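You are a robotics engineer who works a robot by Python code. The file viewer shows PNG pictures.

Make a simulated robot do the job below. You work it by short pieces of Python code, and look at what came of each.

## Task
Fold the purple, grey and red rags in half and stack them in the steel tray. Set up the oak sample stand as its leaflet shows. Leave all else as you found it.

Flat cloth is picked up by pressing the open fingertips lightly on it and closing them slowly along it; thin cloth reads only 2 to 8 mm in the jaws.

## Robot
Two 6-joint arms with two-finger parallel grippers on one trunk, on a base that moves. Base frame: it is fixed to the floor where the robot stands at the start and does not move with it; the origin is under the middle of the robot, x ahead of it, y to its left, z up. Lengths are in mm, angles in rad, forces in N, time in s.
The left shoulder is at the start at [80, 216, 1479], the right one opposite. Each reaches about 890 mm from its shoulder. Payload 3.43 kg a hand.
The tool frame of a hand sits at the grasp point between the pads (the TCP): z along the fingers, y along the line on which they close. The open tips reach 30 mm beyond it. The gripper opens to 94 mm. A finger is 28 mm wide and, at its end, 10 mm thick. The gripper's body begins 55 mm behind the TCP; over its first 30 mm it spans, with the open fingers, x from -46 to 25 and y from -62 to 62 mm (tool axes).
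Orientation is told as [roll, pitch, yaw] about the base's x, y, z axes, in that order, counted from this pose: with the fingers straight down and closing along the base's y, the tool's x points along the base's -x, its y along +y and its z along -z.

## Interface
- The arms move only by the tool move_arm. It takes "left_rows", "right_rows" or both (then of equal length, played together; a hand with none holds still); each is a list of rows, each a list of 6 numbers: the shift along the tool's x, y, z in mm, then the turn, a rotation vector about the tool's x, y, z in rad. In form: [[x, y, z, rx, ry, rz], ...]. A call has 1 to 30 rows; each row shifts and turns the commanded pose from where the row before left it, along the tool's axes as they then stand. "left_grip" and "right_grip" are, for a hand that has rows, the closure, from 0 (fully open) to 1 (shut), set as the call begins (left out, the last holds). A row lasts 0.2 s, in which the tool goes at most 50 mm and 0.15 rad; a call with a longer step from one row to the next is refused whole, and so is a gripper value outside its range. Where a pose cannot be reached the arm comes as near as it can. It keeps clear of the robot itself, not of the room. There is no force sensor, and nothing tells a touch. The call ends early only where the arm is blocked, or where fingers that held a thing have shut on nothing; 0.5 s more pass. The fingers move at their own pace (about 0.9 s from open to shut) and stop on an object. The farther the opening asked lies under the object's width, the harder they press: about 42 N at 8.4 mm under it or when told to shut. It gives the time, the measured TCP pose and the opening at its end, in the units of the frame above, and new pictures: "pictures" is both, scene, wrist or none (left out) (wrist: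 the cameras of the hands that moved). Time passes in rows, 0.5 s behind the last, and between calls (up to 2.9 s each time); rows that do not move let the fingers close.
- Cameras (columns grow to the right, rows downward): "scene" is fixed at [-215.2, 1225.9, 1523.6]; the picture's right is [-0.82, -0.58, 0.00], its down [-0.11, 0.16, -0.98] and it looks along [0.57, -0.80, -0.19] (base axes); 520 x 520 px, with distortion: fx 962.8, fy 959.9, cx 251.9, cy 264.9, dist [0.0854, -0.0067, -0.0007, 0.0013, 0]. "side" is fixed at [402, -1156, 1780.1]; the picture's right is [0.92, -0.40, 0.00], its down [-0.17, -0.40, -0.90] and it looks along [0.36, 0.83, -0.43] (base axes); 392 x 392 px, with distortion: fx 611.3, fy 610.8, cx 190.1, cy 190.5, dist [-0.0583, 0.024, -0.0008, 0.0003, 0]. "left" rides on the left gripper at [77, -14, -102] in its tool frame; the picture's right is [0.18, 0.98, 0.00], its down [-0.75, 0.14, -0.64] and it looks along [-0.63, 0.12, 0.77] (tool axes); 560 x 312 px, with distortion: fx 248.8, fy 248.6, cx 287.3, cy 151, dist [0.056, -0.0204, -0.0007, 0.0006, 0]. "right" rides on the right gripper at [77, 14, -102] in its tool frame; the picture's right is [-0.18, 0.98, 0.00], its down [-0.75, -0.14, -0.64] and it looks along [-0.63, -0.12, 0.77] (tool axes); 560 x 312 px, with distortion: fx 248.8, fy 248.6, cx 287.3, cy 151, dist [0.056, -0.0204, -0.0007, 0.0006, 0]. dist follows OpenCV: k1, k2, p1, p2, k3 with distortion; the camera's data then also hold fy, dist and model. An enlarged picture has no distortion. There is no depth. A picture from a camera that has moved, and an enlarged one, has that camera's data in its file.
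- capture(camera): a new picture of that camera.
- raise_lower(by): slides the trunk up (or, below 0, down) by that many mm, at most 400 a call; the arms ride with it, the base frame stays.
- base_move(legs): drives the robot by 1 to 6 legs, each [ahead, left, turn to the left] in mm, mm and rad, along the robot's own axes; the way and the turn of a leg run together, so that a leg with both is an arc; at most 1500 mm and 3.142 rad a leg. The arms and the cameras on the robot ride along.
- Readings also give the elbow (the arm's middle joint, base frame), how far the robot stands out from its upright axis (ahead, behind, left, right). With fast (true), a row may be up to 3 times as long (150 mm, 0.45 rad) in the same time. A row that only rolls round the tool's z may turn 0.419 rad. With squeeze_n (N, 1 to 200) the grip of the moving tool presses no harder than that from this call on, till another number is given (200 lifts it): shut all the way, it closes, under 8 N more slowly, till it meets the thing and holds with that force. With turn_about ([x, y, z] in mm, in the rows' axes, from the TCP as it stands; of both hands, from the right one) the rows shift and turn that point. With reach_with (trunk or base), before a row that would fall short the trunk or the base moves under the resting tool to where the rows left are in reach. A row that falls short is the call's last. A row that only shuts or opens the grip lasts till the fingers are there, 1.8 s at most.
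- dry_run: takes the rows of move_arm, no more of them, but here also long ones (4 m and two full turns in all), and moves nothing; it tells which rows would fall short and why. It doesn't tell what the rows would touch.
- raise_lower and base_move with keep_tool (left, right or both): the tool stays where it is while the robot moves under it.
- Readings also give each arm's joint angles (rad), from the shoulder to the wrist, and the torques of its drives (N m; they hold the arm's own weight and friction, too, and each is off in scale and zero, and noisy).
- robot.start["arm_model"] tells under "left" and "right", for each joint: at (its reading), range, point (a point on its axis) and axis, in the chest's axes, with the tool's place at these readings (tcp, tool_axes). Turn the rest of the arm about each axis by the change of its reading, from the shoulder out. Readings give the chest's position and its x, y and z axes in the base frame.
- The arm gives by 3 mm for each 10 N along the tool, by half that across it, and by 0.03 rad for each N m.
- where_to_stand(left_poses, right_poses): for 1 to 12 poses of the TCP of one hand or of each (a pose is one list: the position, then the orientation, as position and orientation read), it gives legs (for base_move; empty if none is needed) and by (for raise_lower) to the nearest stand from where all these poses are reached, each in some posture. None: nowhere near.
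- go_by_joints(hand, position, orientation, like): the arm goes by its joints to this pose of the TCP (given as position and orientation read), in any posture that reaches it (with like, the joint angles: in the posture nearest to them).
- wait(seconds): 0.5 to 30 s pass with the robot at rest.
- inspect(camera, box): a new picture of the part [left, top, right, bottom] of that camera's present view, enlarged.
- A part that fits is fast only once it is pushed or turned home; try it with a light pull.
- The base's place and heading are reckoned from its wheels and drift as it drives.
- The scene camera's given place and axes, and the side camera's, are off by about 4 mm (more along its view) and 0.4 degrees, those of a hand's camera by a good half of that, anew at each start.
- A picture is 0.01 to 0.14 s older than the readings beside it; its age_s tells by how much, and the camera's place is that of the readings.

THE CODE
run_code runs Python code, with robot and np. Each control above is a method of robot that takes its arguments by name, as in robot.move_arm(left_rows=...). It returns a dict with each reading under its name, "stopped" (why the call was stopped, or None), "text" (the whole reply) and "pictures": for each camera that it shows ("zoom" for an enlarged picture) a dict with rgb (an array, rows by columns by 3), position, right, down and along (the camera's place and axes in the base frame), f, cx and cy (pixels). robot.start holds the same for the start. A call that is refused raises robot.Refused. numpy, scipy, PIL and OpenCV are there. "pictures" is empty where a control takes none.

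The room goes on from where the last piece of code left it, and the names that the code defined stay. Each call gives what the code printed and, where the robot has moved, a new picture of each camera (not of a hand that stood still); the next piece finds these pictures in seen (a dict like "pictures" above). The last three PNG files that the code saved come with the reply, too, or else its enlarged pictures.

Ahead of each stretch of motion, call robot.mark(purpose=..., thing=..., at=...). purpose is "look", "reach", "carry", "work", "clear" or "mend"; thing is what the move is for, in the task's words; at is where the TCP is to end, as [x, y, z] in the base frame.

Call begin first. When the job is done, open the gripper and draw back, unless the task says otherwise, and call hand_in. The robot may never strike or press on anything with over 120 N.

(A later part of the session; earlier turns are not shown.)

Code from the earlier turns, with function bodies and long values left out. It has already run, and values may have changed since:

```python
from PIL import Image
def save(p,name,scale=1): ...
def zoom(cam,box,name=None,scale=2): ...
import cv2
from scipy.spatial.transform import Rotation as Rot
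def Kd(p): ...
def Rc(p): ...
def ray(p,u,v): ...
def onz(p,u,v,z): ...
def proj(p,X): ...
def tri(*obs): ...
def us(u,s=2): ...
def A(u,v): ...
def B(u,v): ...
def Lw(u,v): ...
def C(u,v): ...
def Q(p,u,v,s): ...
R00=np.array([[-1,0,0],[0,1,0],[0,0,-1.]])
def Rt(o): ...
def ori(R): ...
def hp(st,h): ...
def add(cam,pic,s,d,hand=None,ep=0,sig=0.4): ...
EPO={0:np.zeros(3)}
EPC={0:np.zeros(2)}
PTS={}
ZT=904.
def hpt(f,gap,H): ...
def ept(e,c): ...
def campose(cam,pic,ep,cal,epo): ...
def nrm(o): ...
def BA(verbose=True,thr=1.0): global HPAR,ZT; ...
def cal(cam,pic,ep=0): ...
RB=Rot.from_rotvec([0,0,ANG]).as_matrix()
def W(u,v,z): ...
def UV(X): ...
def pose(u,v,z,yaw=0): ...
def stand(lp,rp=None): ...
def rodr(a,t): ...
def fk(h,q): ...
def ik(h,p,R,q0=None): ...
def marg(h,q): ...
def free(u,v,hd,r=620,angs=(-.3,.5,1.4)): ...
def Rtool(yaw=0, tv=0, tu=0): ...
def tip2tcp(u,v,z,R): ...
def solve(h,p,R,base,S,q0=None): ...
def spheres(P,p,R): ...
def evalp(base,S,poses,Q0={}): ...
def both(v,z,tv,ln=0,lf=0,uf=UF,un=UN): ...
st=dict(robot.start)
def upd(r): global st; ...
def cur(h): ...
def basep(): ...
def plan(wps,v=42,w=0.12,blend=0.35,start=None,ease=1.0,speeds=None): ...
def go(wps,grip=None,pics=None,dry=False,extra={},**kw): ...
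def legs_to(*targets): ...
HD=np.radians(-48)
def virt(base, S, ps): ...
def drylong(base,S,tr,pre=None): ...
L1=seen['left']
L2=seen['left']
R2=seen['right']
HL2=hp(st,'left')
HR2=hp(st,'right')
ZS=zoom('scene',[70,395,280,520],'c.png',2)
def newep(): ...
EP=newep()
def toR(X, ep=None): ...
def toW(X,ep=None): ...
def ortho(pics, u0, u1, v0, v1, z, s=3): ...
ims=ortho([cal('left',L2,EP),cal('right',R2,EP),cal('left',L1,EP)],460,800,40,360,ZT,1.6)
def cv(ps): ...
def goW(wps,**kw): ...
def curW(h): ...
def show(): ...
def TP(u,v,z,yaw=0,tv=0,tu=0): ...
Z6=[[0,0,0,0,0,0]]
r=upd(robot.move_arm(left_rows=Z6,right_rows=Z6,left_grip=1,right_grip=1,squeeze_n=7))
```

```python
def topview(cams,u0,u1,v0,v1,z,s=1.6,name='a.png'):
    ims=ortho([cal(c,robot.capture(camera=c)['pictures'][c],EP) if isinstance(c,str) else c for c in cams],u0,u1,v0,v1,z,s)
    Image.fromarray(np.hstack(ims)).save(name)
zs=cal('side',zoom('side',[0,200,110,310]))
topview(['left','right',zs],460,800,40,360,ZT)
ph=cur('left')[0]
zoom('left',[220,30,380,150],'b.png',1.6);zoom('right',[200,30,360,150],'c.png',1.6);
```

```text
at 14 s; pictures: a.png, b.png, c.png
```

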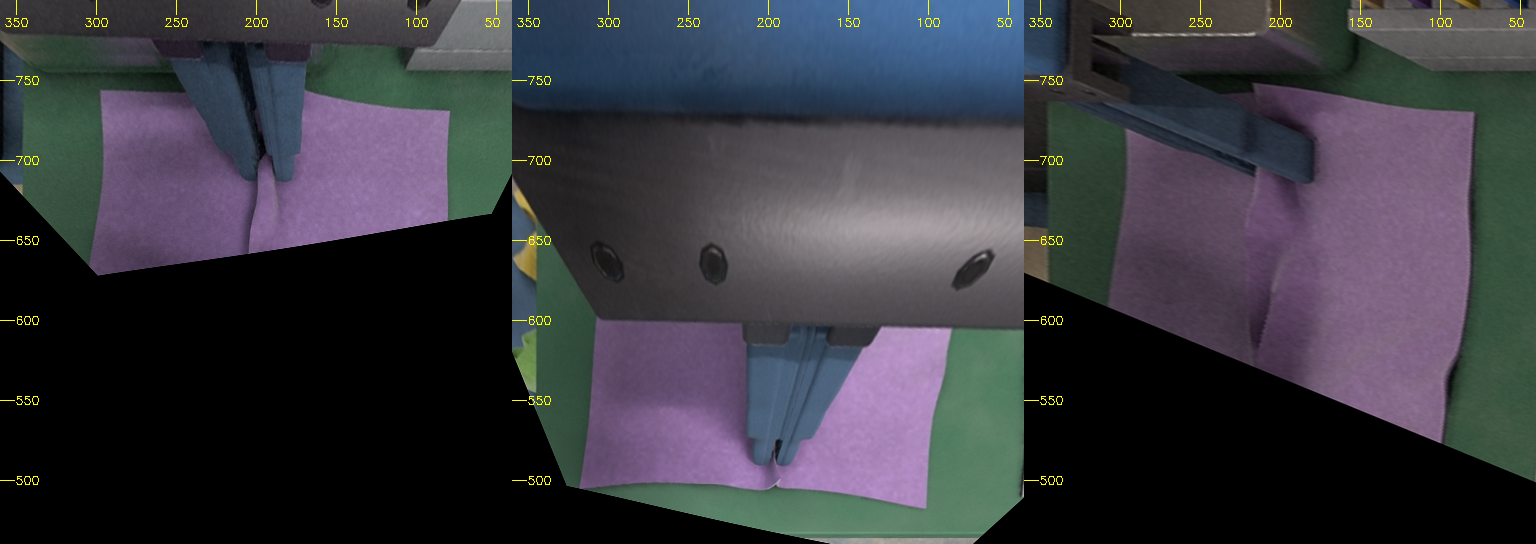

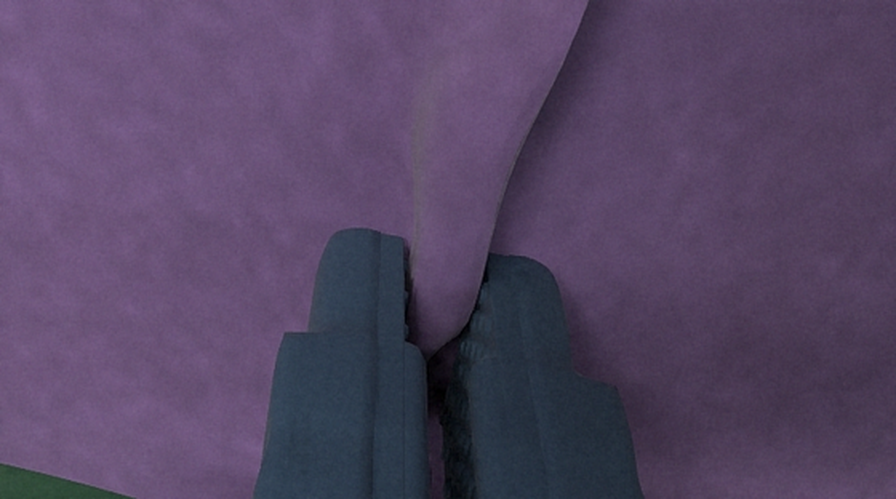

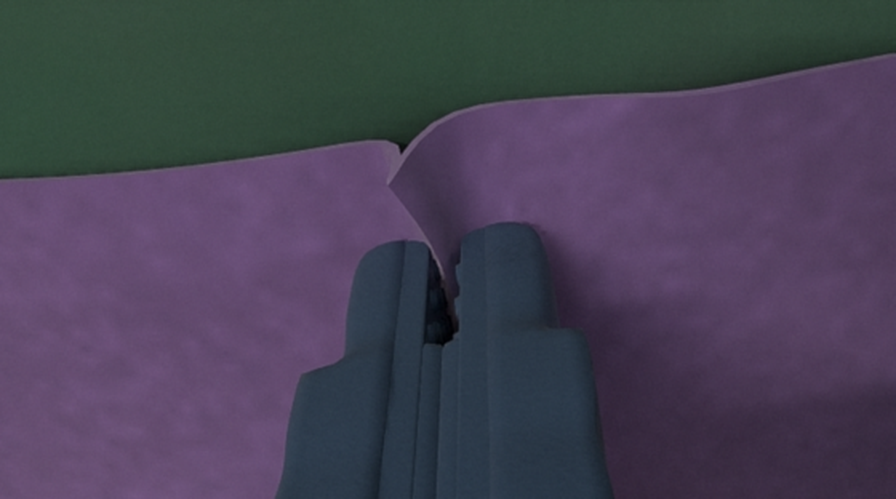

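```python
def pair(u,v,z,tv=0,ln=0,lf=0,yaw=0,sep=178):
    # u,v: place of the far fingertips; near ones lie sep behind along the fold line
    a=np.radians(yaw)
    return TP(u,v,z,yaw,tv,-lf),TP(u-sep*np.cos(a),v-sep*np.sin(a),z,yaw,tv,-ln)
def two(ps): return {'left':[p[0] for p in ps],'right':[p[1] for p in ps]}
wps=two([pair(701,192.7,945,0,0,0,-1.6),pair(701,192,1010,0,12,6,-1),pair(703,190,1050,0,18,9,0),pair(715,186,1065,0,18,9,0)])
rr=goW(wps,dry=True,v=22)
if 'every row' in rr['text']:
    robot.mark(purpose='work',thing='purple rag',at=[float(x) for x in toR(wps['left'][-1][0])])
    r=goW(wps,v=22);show()
    zoom('side',[0,150,130,280],'a.png',2);
```

```text
9 rows: every row is in reach
left tip [ 715.3  185.6 1062.3] rot [ 0.2 -8.6  0. ] gap 10.1 tq [0.46, 20.13, -0.5, 8.71, -0.27, 0.16, -0.08]
right tip [ 536.9  186.  1062. ] rot [  0.1 -17.9  -0.1] gap 2.4 tq [0.1, 16.78, 1.1, 5.69, 0.14, 0.28, -0.1]
base [124.5 572.6] -47.42 S 1419.7 t 16.5 stopped None
at 17 s; pictures: scene, right, left, side, a.png
```

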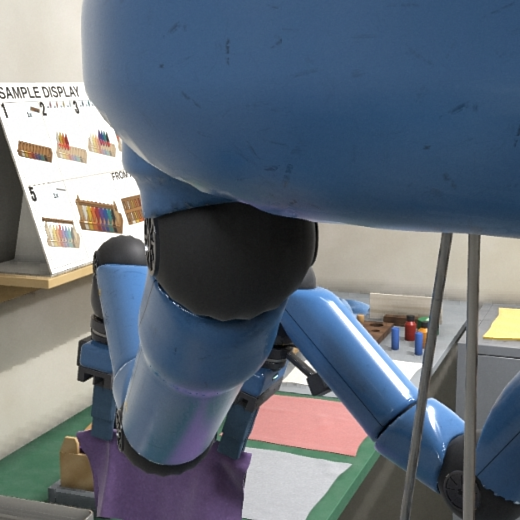

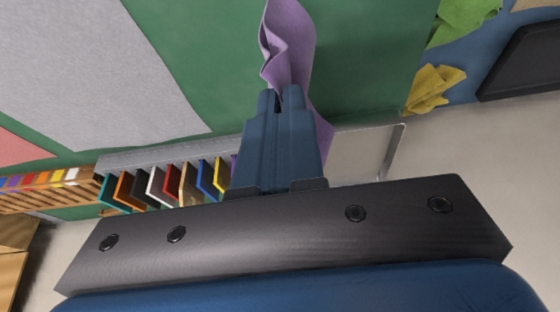

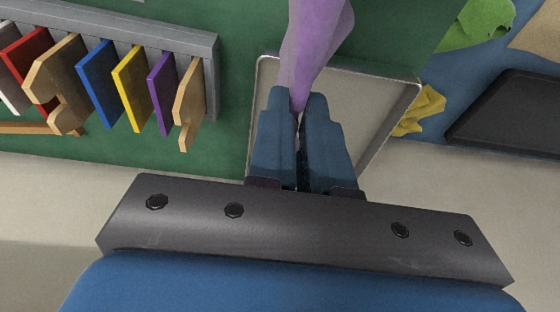

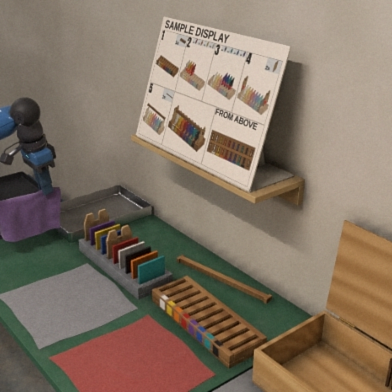

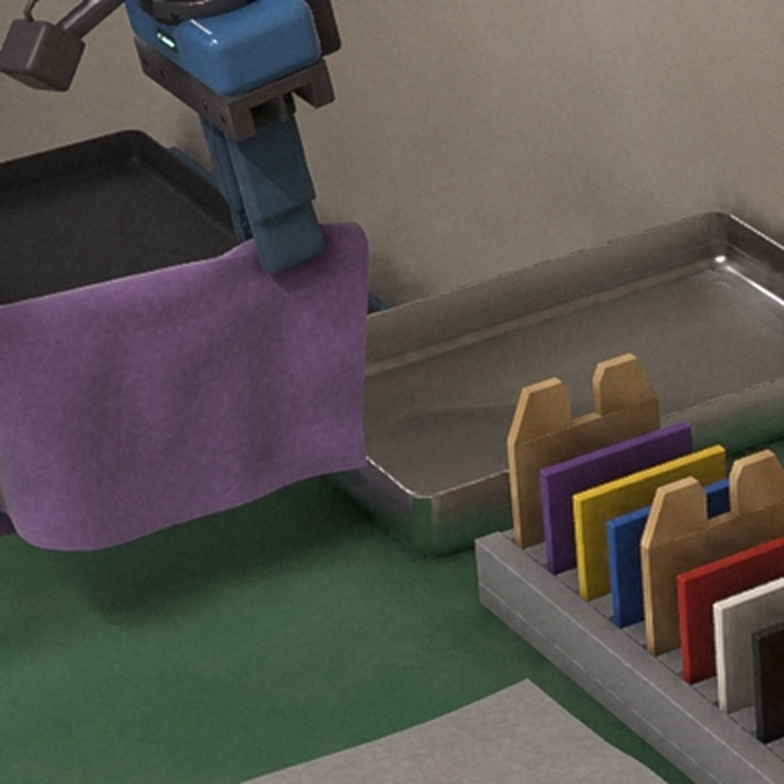

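```python
L3=zoom('left',[200,20,480,176],'a.png',2)
zoom('right',[200,0,380,110],'b.png',2)
Zs=zoom('side',[0,160,160,320],'c.png',2.5)
def onv(p,u,v,vv):
    o,w=ray(p,u,v);n=RB[:,1];return o+w*(vv-o@n)/(w@n)
def onu(p,u,v,uu):
    o,w=ray(p,u,v);n=RB[:,0];return o+w*(uu-o@n)/(w@n)
zz=cal('side',zoom('side',[0,150,130,280]))
for q in[(362,467),(70,550),(360,224),(0,305)]: print(UV(onv(*Q(zz,*q,2),180)))
```

```text
[738.6 180.  944.9]
[595.9 180.  951.5]
[ 749.8  180.  1067.4]
[ 581.   180.  1077.9]
at 18 s; pictures: a.png, b.png, c.png
```

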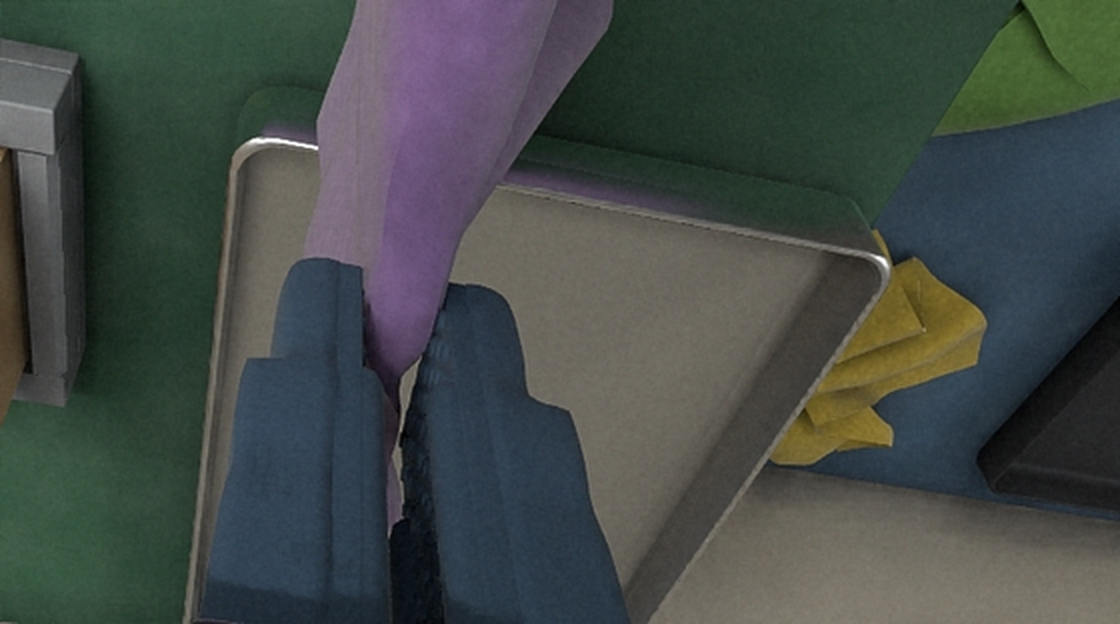

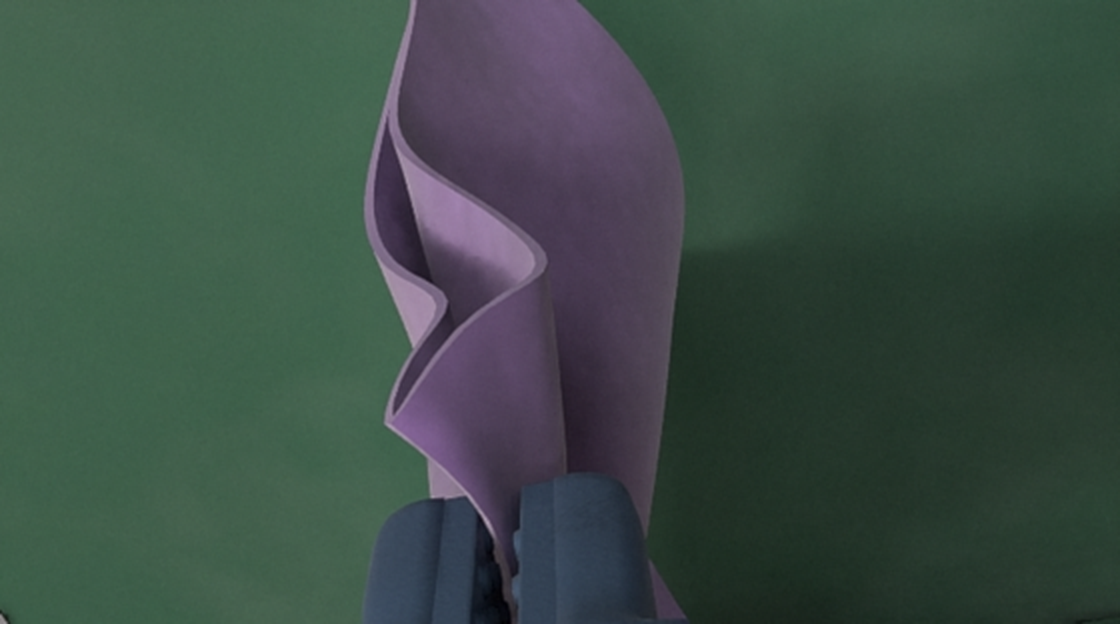

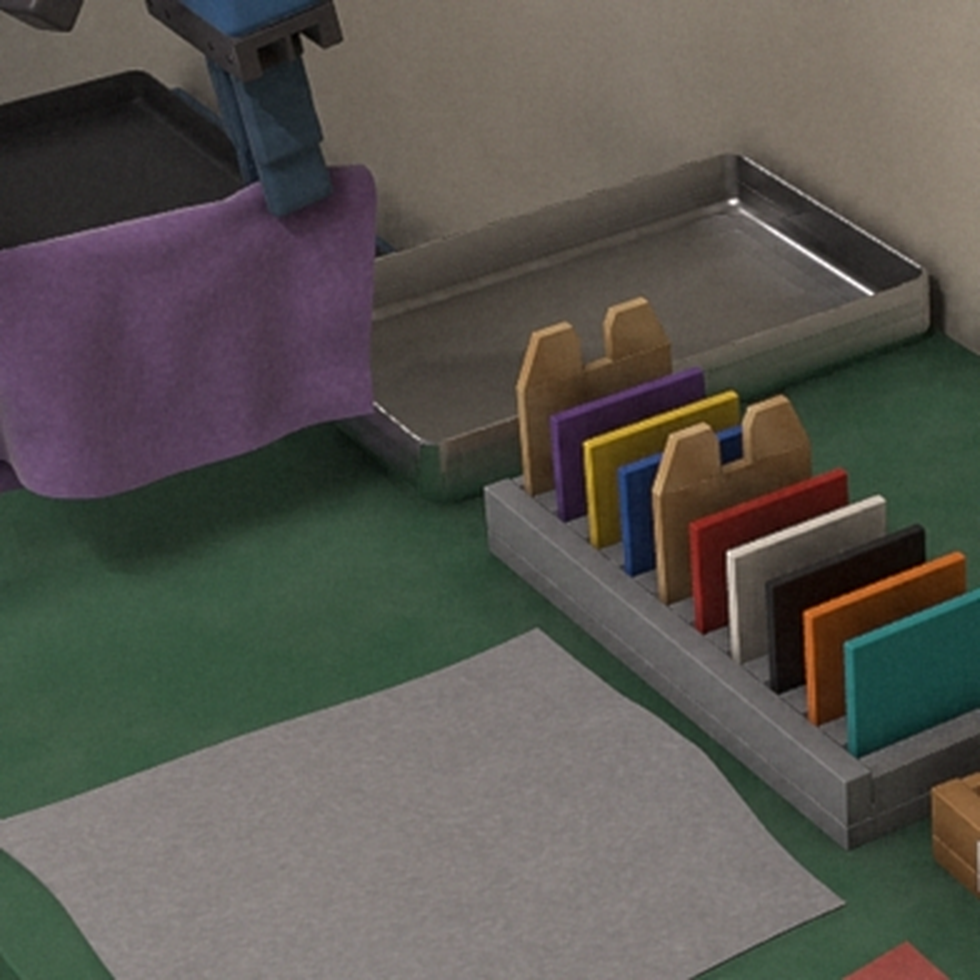

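```python
cL3=cal('left',L3,EP);cZs=cal('side',Zs)
for z in(932,934,936):
    print(z,'L',[UV(onz(*Q(cL3,*q,2),z))[:2] for q in[(228,200),(186,610),(300,141),(830,241),(880,295),(650,618)]])
    print(z,'S',[UV(onz(*Q(cZs,*q,2.5),z))[:2] for q in[(500,430),(880,284),(400,423),(420,246),(700,162),(770,171),(900,251)]])
for ln,lf in((0,0),(5,0),(8,3)):
  res_=[]
  tr=[both(165,1015,0,ln,lf),both(235,975,15,ln,lf),both(287,912,25,ln,lf),both(300,960,25,ln,lf)]
  for hd,ub in((-48,286),(-54,283),(-60,283)):
    for vb in range(500,601,20):
        for S in(1340,1360,1380):
            o=evalp((ub,vb,np.radians(hd)),S,tr);m=o.min(0)
            res_.append((round(min(m[0],m[1],m[2],3*m[3],3*m[4]),1) if o[:,5].max()<1 else -99,hd,vb,S,m[:5]))
  res_.sort(key=lambda t:-t[0]);print(ln,lf)
  for r_ in res_[:4]: print('  ',r_)
```

```text
932 L [array([774.8, 153.3]), array([967.1, 152.9]), array([754. , 170.3]), array([754.1, 319.4]), array([767.7, 342.8]), array([930.6, 340.6])]
932 S [array([788.8, 150.1]), array([1011.3,  165.3]), array([755.3, 184.5]), array([849.9, 344.2]), array([1015.7,  342.8]), array([1039.2,  310.4]), array([1040.1,  189.6])]
934 L [array([773.6, 153.4]), array([964.3, 153.1]), array([752.9, 170.2]), array([753. , 318.2]), array([766.5, 341.4]), array([928.1, 339.2])]
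934 S [array([787.2, 146.9]), array([1009.2,  162. ]), array([753.8, 181.1]), array([848.2, 340.5]), array([1013.5,  339.1]), array([1037. ,  306.8]), array([1037.8,  186.3])]
936 L [array([772.4, 153.5]), array([961.5, 153.2]), array([751.9, 170.2]), array([752. , 316.9]), array([765.3, 340. ]), array([925.6, 337.8])]
936 S [array([785.5, 143.6]), array([1007. ,  158.8]), array([752.2, 177.8]), array([846.4, 336.8]), array([1011.4,  335.4]), array([1034.8,  303.2]), array([1035.6,  182.9])]
0 0
   (np.float64(11.9), -48, 520, 1340, array([11.9, 23.7, 19.2,  7.4,  5.7]))
   (np.float64(10.2), -48, 540, 1340, array([17.4, 10.2, 21. ,  9.4,  7. ]))
   (np.float64(10.0), -48, 520, 1360, array([10. , 20.7, 12.4, 10.1,  8.3]))
   (np.float64(7.2), -48, 500, 1360, array([ 7.2, 33.8, 10. ,  7.7,  7.2]))
5 0
   (np.float64(17.3), -48, 520, 1360, array([17.3, 20.7, 31.2, 10.1,  8.6]))
   (np.float64(15.4), -54, 560, 1340, array([19.9, 15.4, 17.2,  8.5, 15.7]))
   (np.float64(13.5), -48, 520, 1340, array([13.5, 23.7, 38.2,  7.4,  6.1]))
   (np.float64(13.5), -48, 520, 1380, array([13.5, 17. , 23.6, 12.9, 11.3]))
8 3
   (np.float64(21.0), -54, 560, 1360, array([22.4, 21. , 23.6, 12.3, 17.8]))
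   (np.float64(19.1), -54, 560, 1340, array([19.1, 24.1, 28.5,  9.6, 15.1]))
   (np.float64(18.8), -48, 540, 1340, array([19.9, 18.8, 51.1, 10.4,  7.8]))
   (np.float64(16.8), -48, 520, 1360, array([16.8, 29.5, 42. , 11.1,  9.3]))
at 18 s; pictures: none, as the robot has not moved
```

```python
TB=(283,532,HD)
for S in(1385,1400,1420):
    tr=[pair(977,146,1062,0,10,5),pair(977,146,1040,0,8,4),pair(977,200,987,8,6,2),pair(977,258,952,18,5,0),pair(977,292,914,25,5,0),pair(977,312,960,25,5,0)]
    print(S);print(evalp((283,528,HD),S,tr))
robot.mark(purpose='carry',thing='purple rag',at=[float(x) for x in toR(W(977,280,941))])
r=upd(robot.base_move(legs=legs_to(TB)));EP=newep();show()
```

```text
1385
[[ 42.8  18.4  64.3  13.9   8.8   0. ]
 [ 41.1  12.3  53.3  17.3  11.1   0. ]
 [ 41.9  51.4  52.1  15.4  16.    0. ]
 [ 33.2  84.6  41.9  17.   20.3   0. ]
 [ 12.8  91.2  20.9  22.7  27.2   0. ]
 [ 17.9 117.4  35.2  14.3  19.1   0. ]]
1400
[[ 42.8  16.3  61.9  15.9  10.7   0. ]
 [ 41.1   9.7  50.4  19.7  13.1   0. ]
 [ 41.9  47.3  48.   17.6  18.2   0. ]
 [ 31.1  79.1  36.7  19.2  22.8   0. ]
 [  9.5  84.5  14.9  25.1  30.2   0. ]
 [ 15.8 111.6  30.1  16.5  21.5   0. ]]
1420
[[ 42.8  12.8  58.1  19.   13.3   0. ]
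 [ 41.1   5.7  46.   23.3  15.8   0. ]
 [ 41.9  41.3  41.9  20.8  21.4   0. ]
 [ 27.3  71.3  29.5  22.4  26.3   0. ]
 [  5.9  75.1   6.4  28.3  35.    0. ]
 [ 11.8 103.3  22.9  19.5  25.    0. ]]
left tip [ 873.   136.5 1061.1] rot [ 0.2 -8.5 -0.5] gap 10.1 tq [0.13, 20.44, -0.53, 8.81, -0.26, 0.1, -0.05]
right tip [ 694.7  138.5 1061.1] rot [  0.1 -17.8  -0.8] gap 2.4 tq [-0.05, 17.47, 1.13, 5.79, 0.13, 0.14, -0.04]
base [288.1 524.2] -48.33 S 1419.7 t 20.3 stopped None
at 20 s; pictures: scene, right, left, side
```

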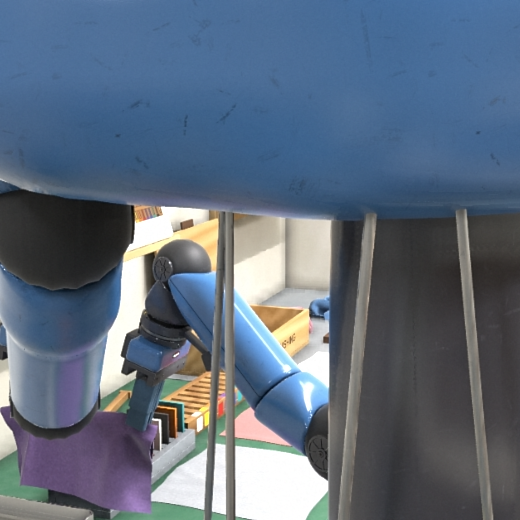

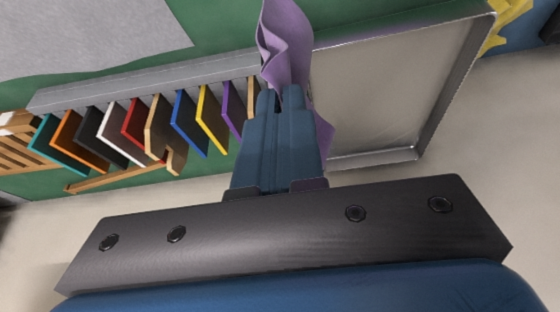

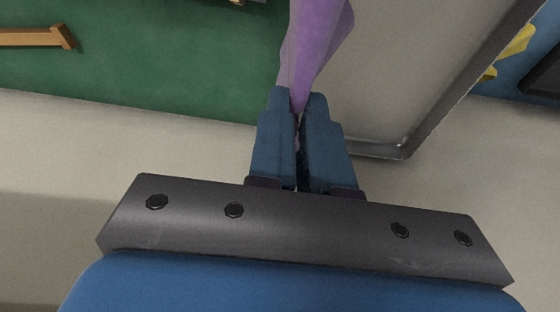

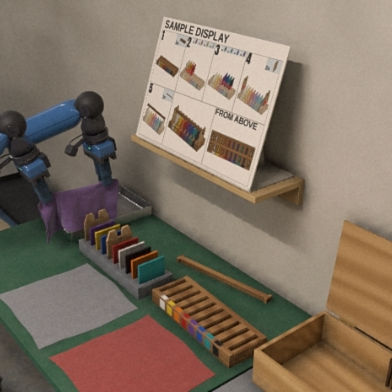

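```python
HL4=hp(st,'left');HR4=hp(st,'right');R4=seen['right'];L4=seen['left']
Zs=zoom('side',[15,135,130,250],'a.png',2.5);save(R4,'b.png',2)
Zc=zoom('scene',[0,330,190,520],'c.png',2)
```

```text
at 21 s; pictures: a.png, b.png, c.png
```

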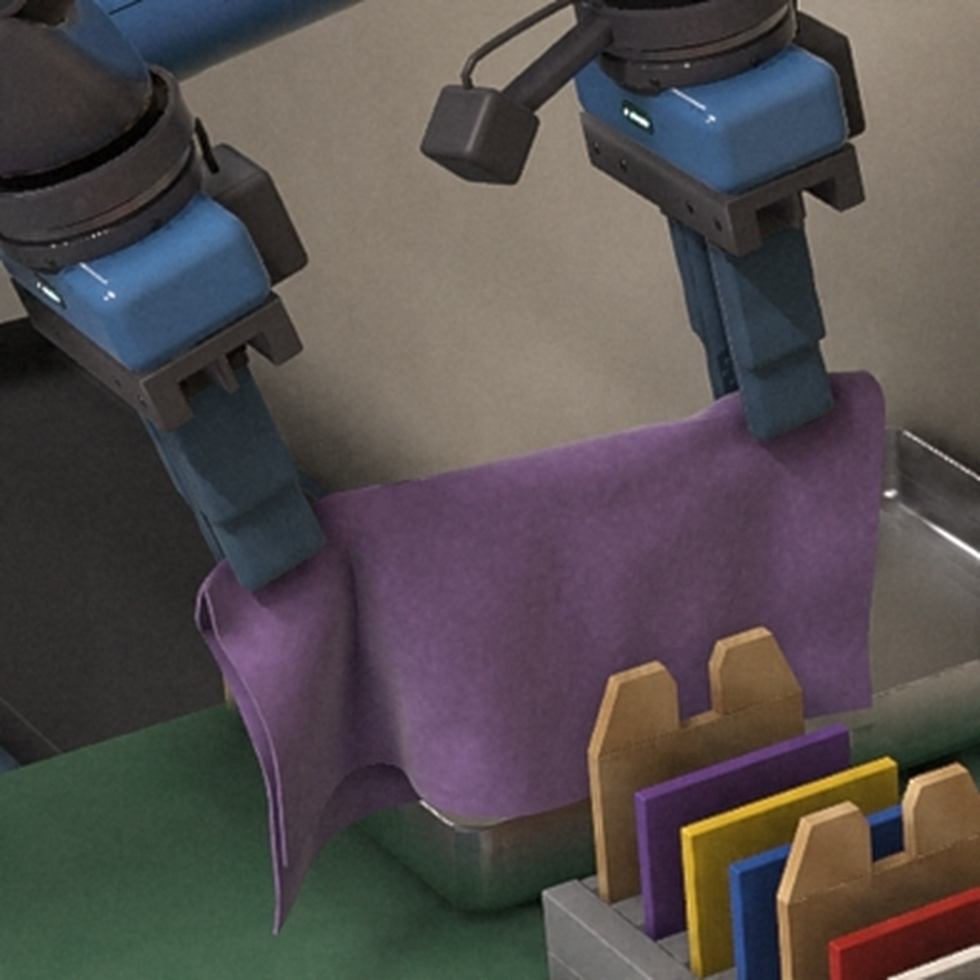

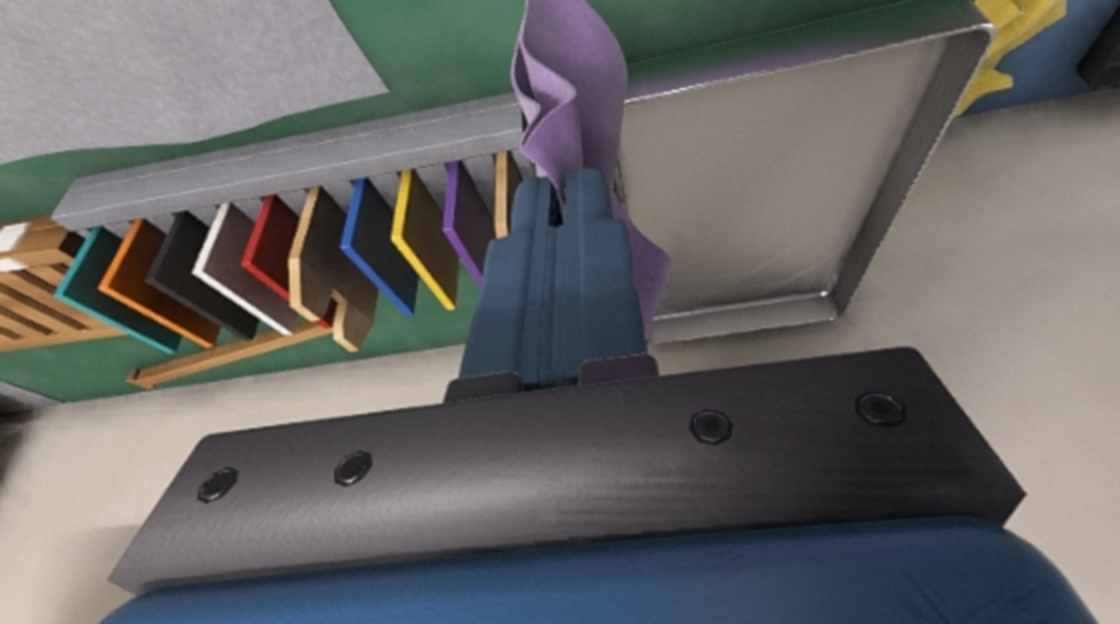

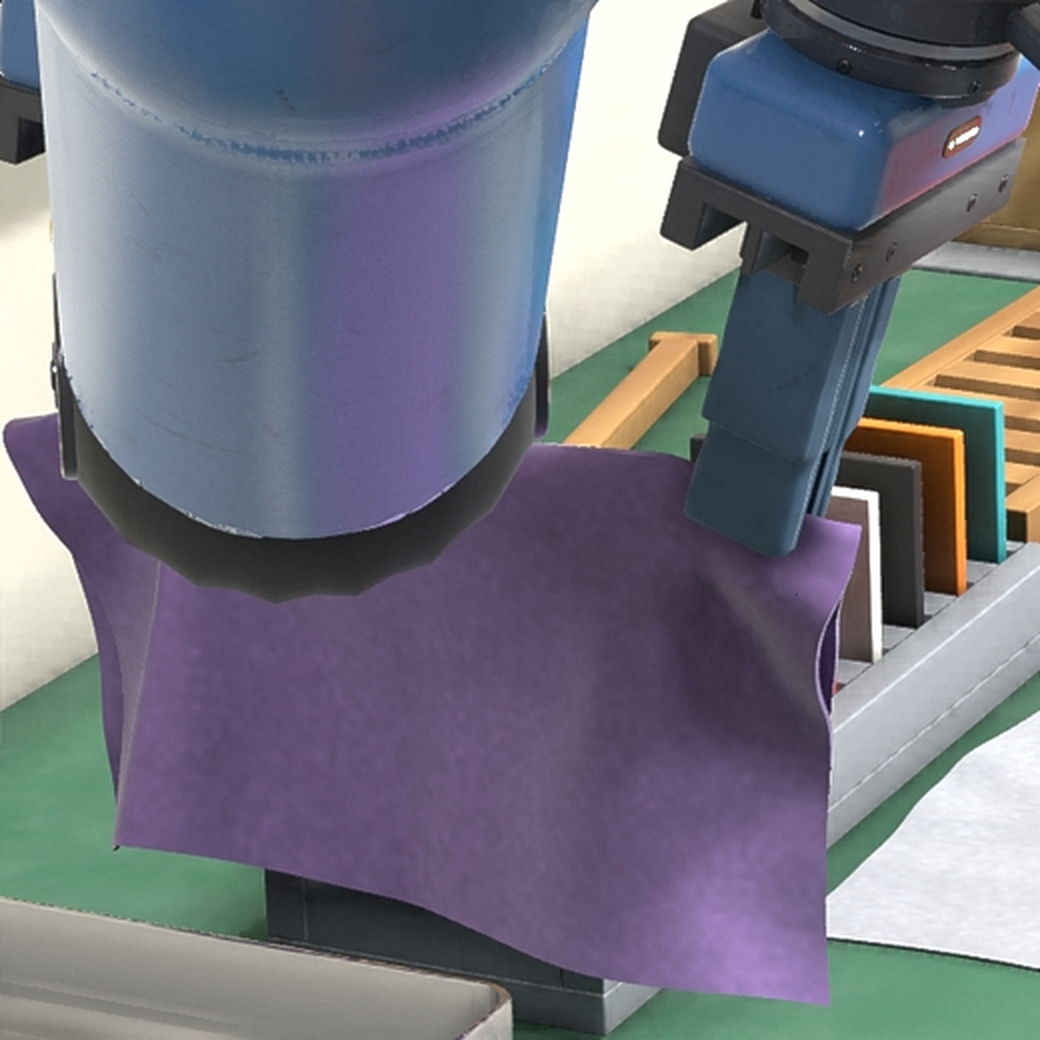

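```python
add('side',Zs,2.5,{'b+1':(598,149),'b+2':(624,164),'b-2':(690,209),'b-1':(717,225)},HL4,ep=EP,sig=.7)
add('side',Zs,2.5,{'b-2':(118,383),'b-1':(139,405)},HR4,ep=EP,sig=1)
add('scene',Zc,2,{'b+1':(856,272),'b+2':(891,251),'b-2':(971,202),'b-1':(1003,183)},HR4,ep=EP,sig=.5)
add('right',R4,2,dict(T_gFL=(389,92)),ep=EP,sig=.6)
BA();show()
b=basep();print(UV(toW(W(b[0],b[1],0))))
pl=curW('left');pr=curW('right');print(np.linalg.norm(pl[0]+30*pl[1][:,2]-pr[0]-30*pr[1][:,2]))
```

```text
rms 0.2566845209715458 ZT 900.7344480304862 H [ 23.8  39.1  21.5 -63.9   7.5  17.1 -48.6  13.3]
sd ZT 0.5434649083856766
scene [-0.2  2.4 -1.4] [0.12, -0.34, 0.23]
side [-0.8  2.7 -0.9] [-0.04, 0.18, -0.02]
left [-3.5  0.2  0.7] [-0.04, -0.1, -0.14]
right [0.3 0.6 6. ] [0.05, 0.31, 0.03]
ep 1 [ 0.8 -3.2] -0.28450783339396496
ep 2 [-1.6 -4.7] -0.30236748587552675
   side b-1 2 [ 0.9 -0.9]
left tip [ 870.3  135.7 1061.1] rot [ 0.2 -8.5 -0.6] gap 10.1 tq [0.13, 20.44, -0.53, 8.81, -0.26, 0.1, -0.05]
right tip [ 692.   138.  1061.1] rot [  0.1 -17.8  -0.9] gap 2.4 tq [-0.05, 17.47, 1.13, 5.79, 0.13, 0.14, -0.04]
base [288.1 524.2] -48.33 S 1419.7 t 20.3 stopped None
[285.4 520.1   0. ]
178.31083903318202
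at 21 s; pictures: none, as the robot has not moved
```

```python
wps=two([pair(930,146,1066,0,10,4,sep=179),pair(977,148,1062,0,5,2,sep=180)])
rr=goW(wps,dry=True,v=25)
if 'every row' in rr['text']:
    robot.mark(purpose='carry',thing='purple rag',at=[float(x) for x in toR(W(977,280,941))])
    r=goW(wps,v=25);show()
    Zs=zoom('side',[45,135,165,255],'a.png',2.5)
```

```text
6 rows: every row is in reach
left tip [ 976.1  148.5 1063.2] rot [-0.3 -2.  -0.2] gap 10.1 tq [-0.26, 22.78, -0.43, 9.78, -0.31, 0.02, -0.04]
right tip [ 796.4  148.2 1062.6] rot [ 0.2 -5.   0.1] gap 2.4 tq [0.27, 23.37, 0.99, 6.87, 0.11, -0.06, -0.07]
base [288.  524.3] -48.33 S 1419.7 t 22.7 stopped None
at 23 s; pictures: scene, right, left, side, a.png
```

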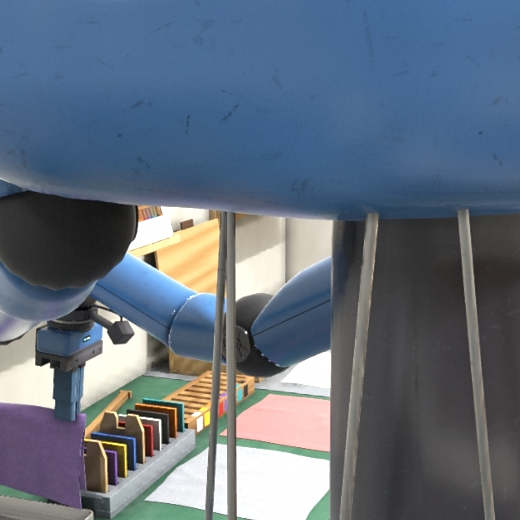

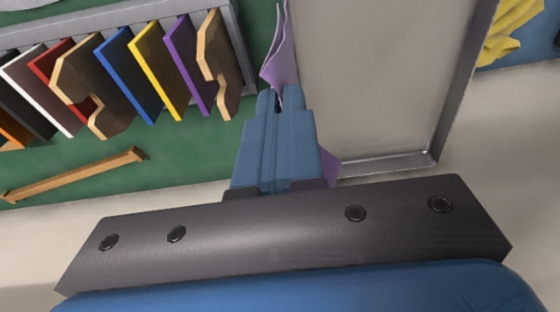

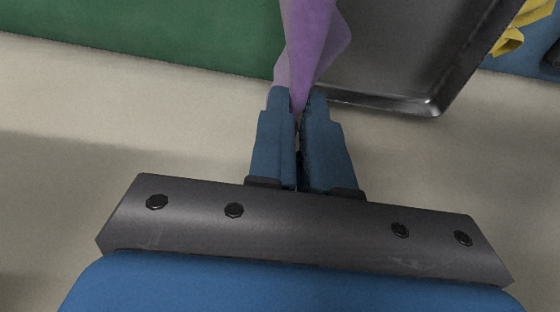

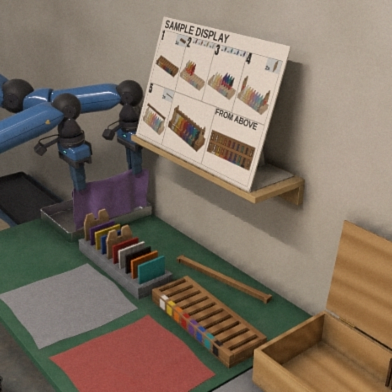

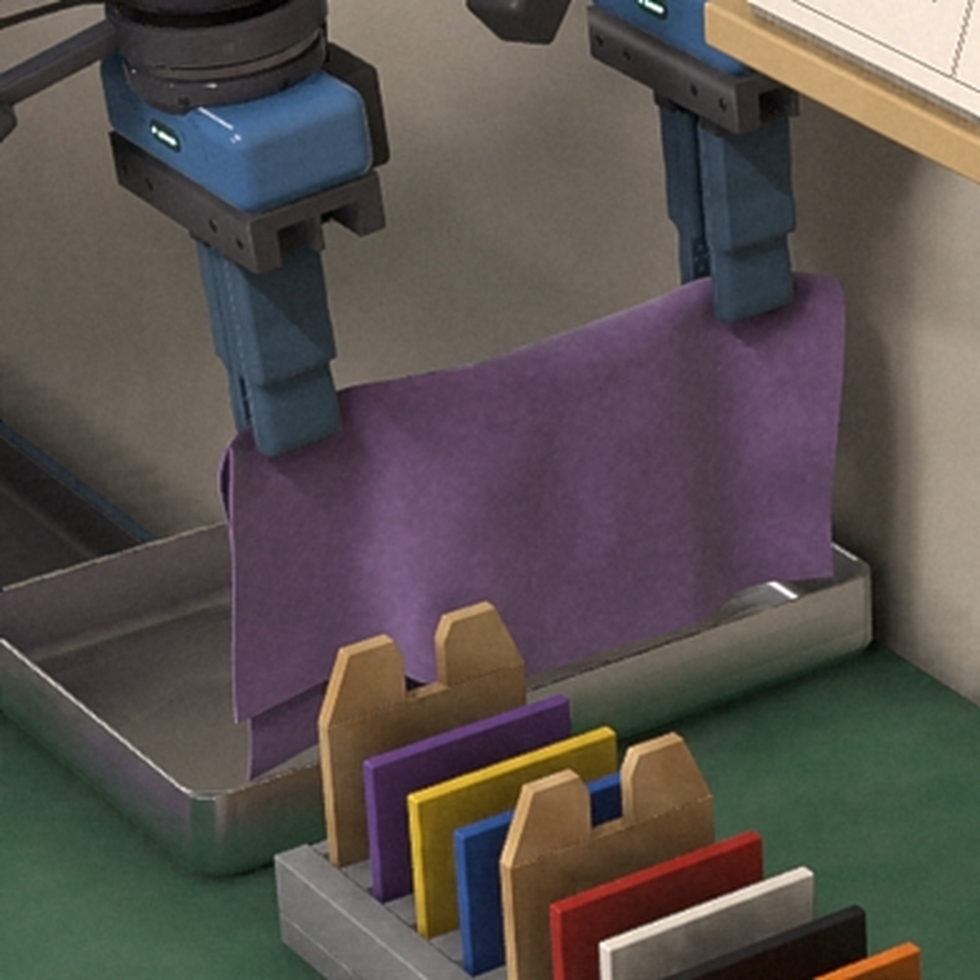

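```python
wps=two([pair(977,135,1062,0,5,4,sep=180)])
rr=goW(wps,dry=True,v=25)
if 'every row' in rr['text']:
    r=goW(wps,v=25);upd(robot.raise_lower(by=-30));show()
    Zs=zoom('side',[45,135,165,255],'a.png',2.5)
    wps=two([pair(978,200,987,8,5,3,sep=180),pair(978,240,962,15,5,2,sep=180),pair(978,262,948,19,5,2,sep=180),pair(978,292,916,25,5,2,sep=180)])
    goW(wps,dry=True,v=18)
```

```text
2 rows: every row is in reach
left tip [ 976.5  134.2 1032.5] rot [ 0.2 -4.2  0.1] gap 10.1 tq [0.23, 23.01, -0.49, 9.39, -0.24, 0.17, -0.07]
right tip [ 796.8  135.3 1032.8] rot [-0.3 -5.2  0.2] gap 2.4 tq [-0.06, 23.18, 0.76, 6.12, 0.01, -0.02, -0.07]
base [288.  524.2] -48.33 S 1389.9 t 25.8 stopped None
13 rows: every row is in reach
at 27 s; pictures: scene, right, left, side, a.png
```

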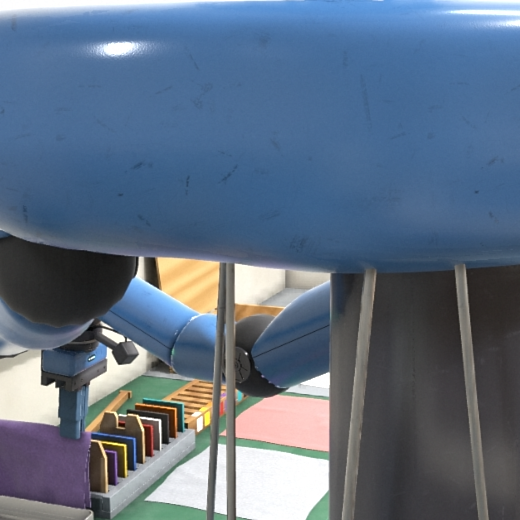

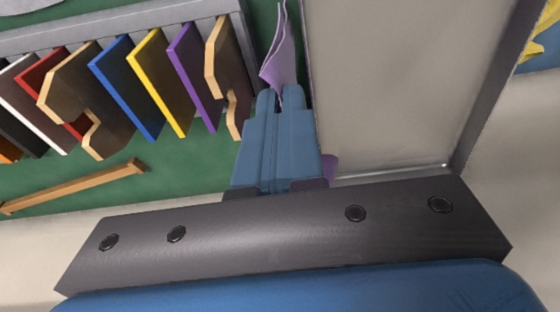

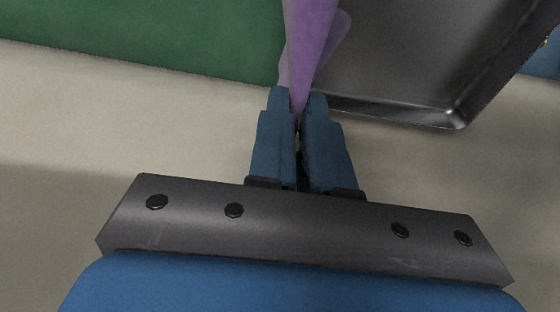

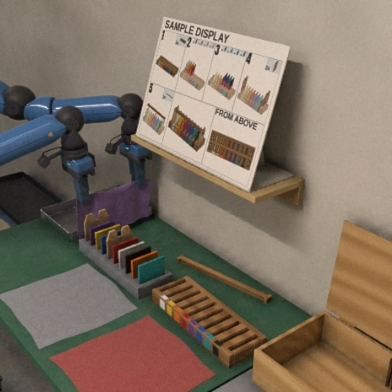

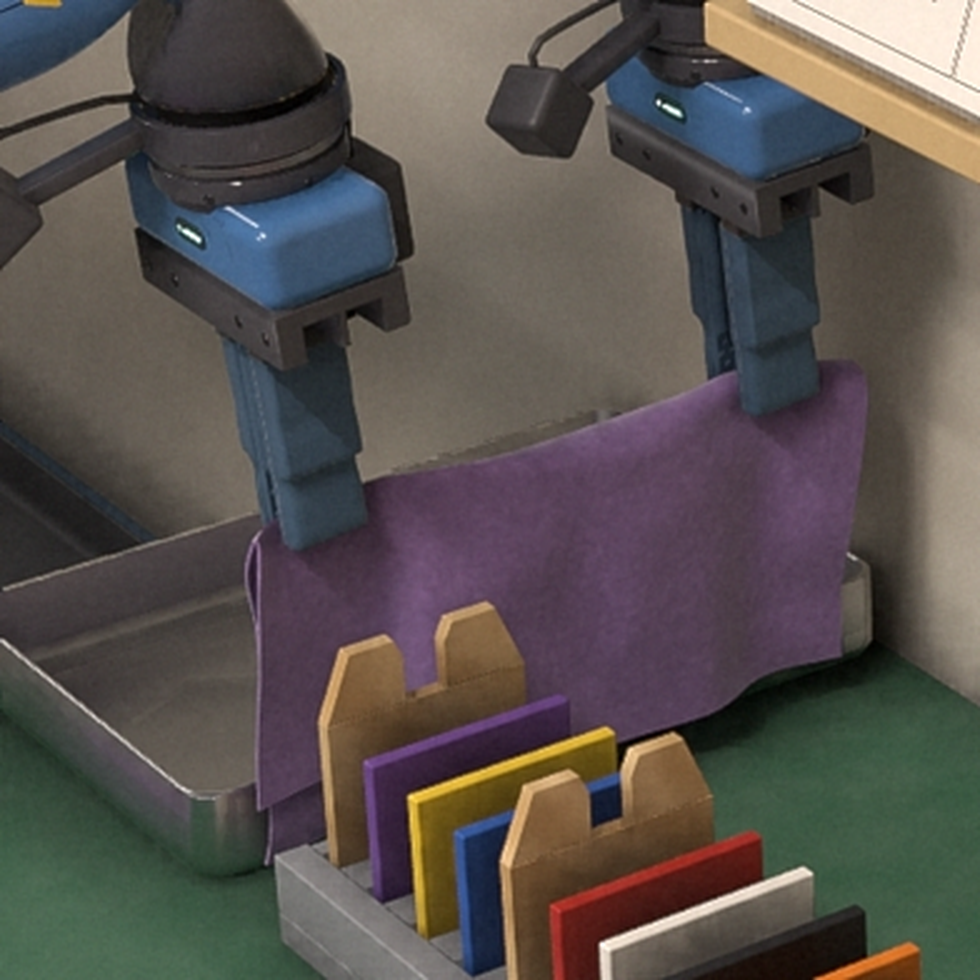

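```python
zoom('left',[240,0,400,90],'a.png',1.6);zoom('scene',[0,410,110,520],'b.png',1.6);
```

```text
at 27 s; pictures: a.png, b.png
```

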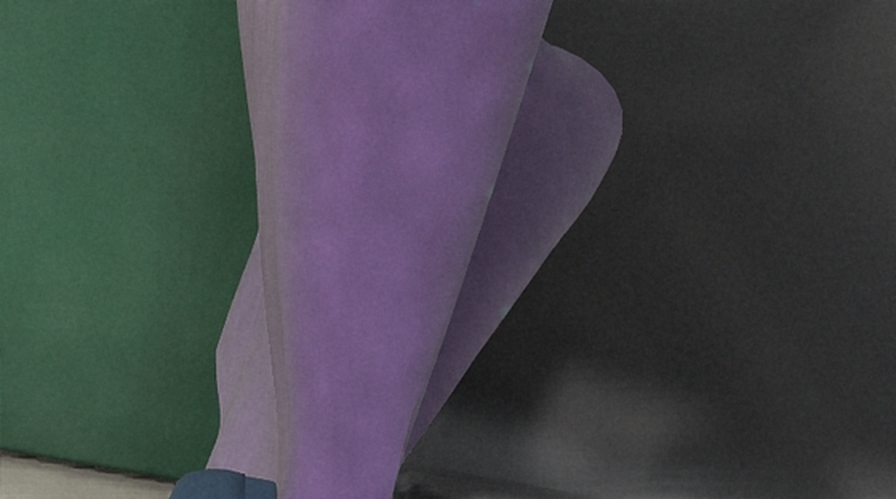

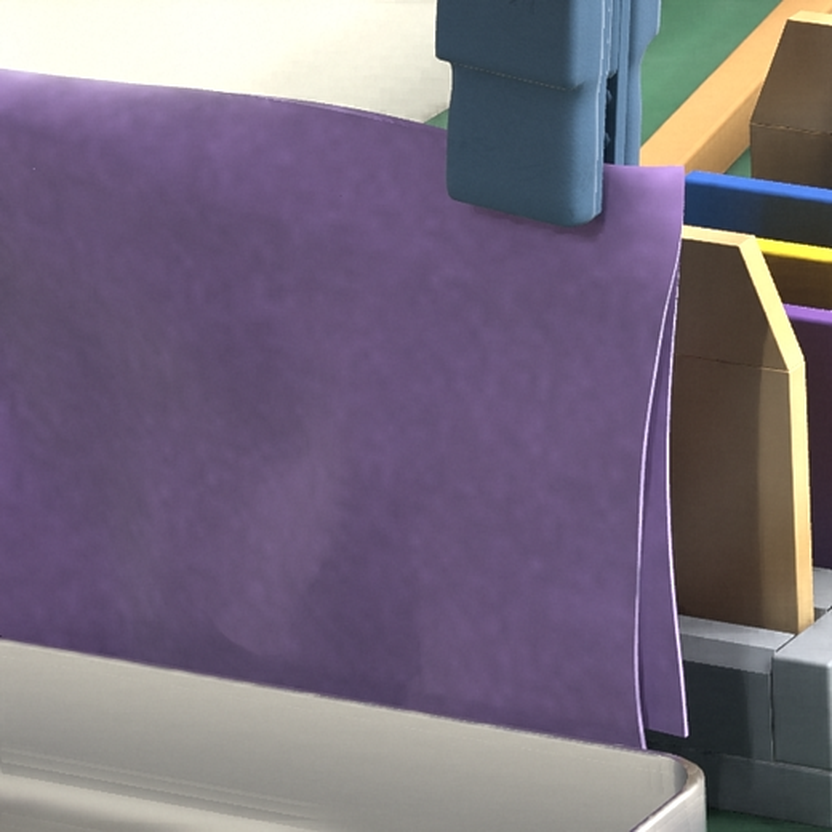

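```python
robot.mark(purpose='carry',thing='purple rag',at=[float(x) for x in toR(wps['left'][-1][0])])
r=goW(wps,v=18);show()
Zs=zoom('side',[35,160,160,260],'a.png',2.5)
```

```text
left tip [978.1 292.8 915.3] rot [-25.1  -1.7   0.9] gap 9.8 tq [-0.41, 17.32, -0.49, 9.84, 0.21, 0.24, -0.04]
right tip [798.5 291.6 915.3] rot [-25.   -4.2   1.8] gap 2.4 tq [0.28, 21.48, 0.86, 6.42, -0.36, -0.3, -0.11]
base [288.  524.3] -48.33 S 1389.9 t 29.9 stopped None
at 30 s; pictures: scene, right, left, side, a.png
```

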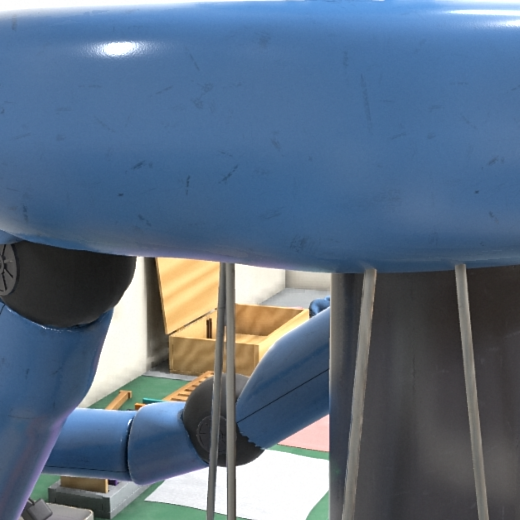

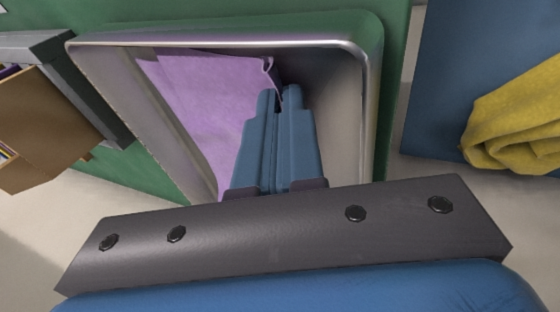

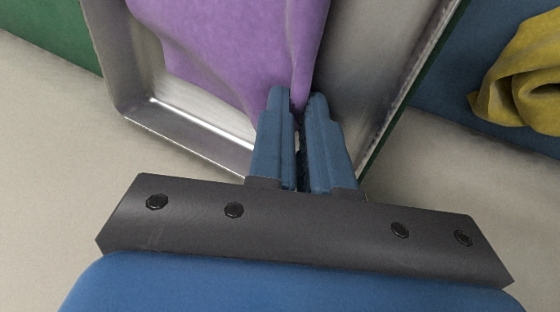

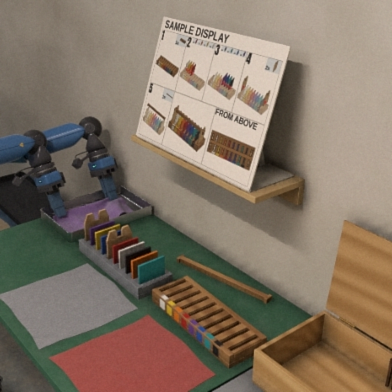

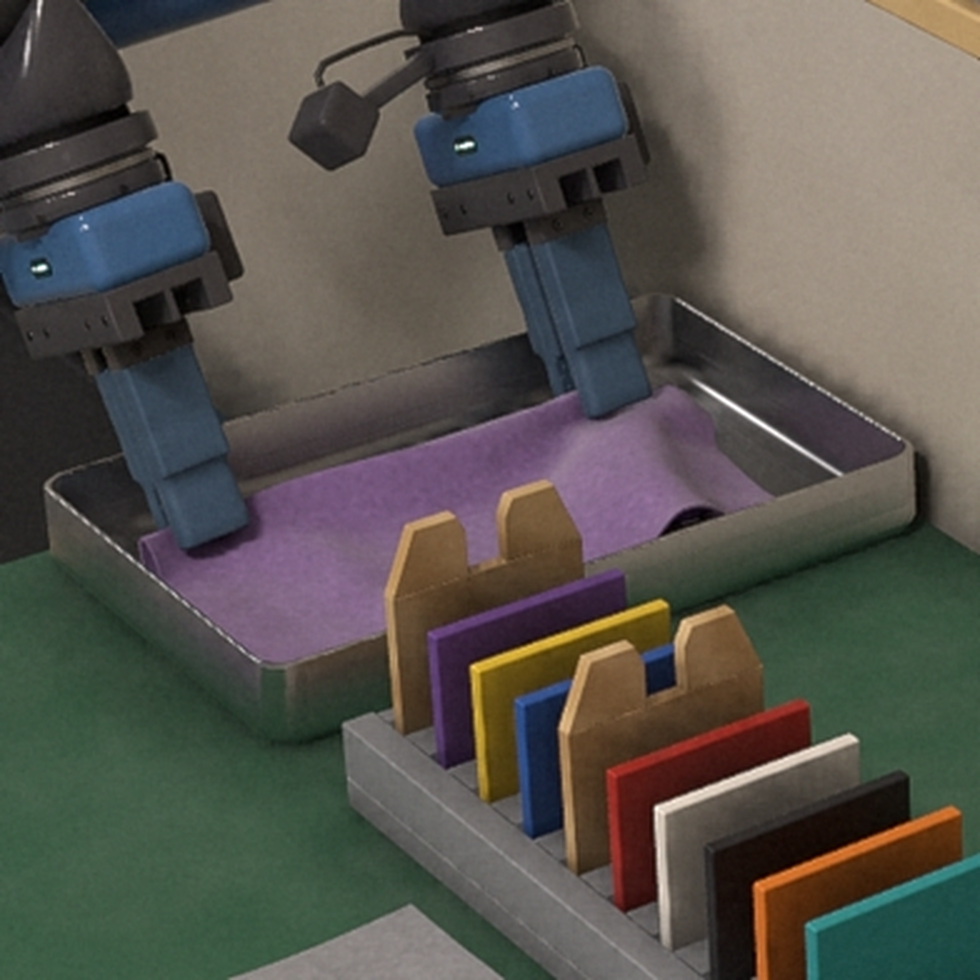

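```python
topview(['left','right'],740,1050,130,360,905,2.4)
zoom('side',[95,190,155,240],'b.png',2.5);zoom('left',[100,0,330,130],'c.png',1.6);
```

```text
at 30 s; pictures: a.png, b.png, c.png
```

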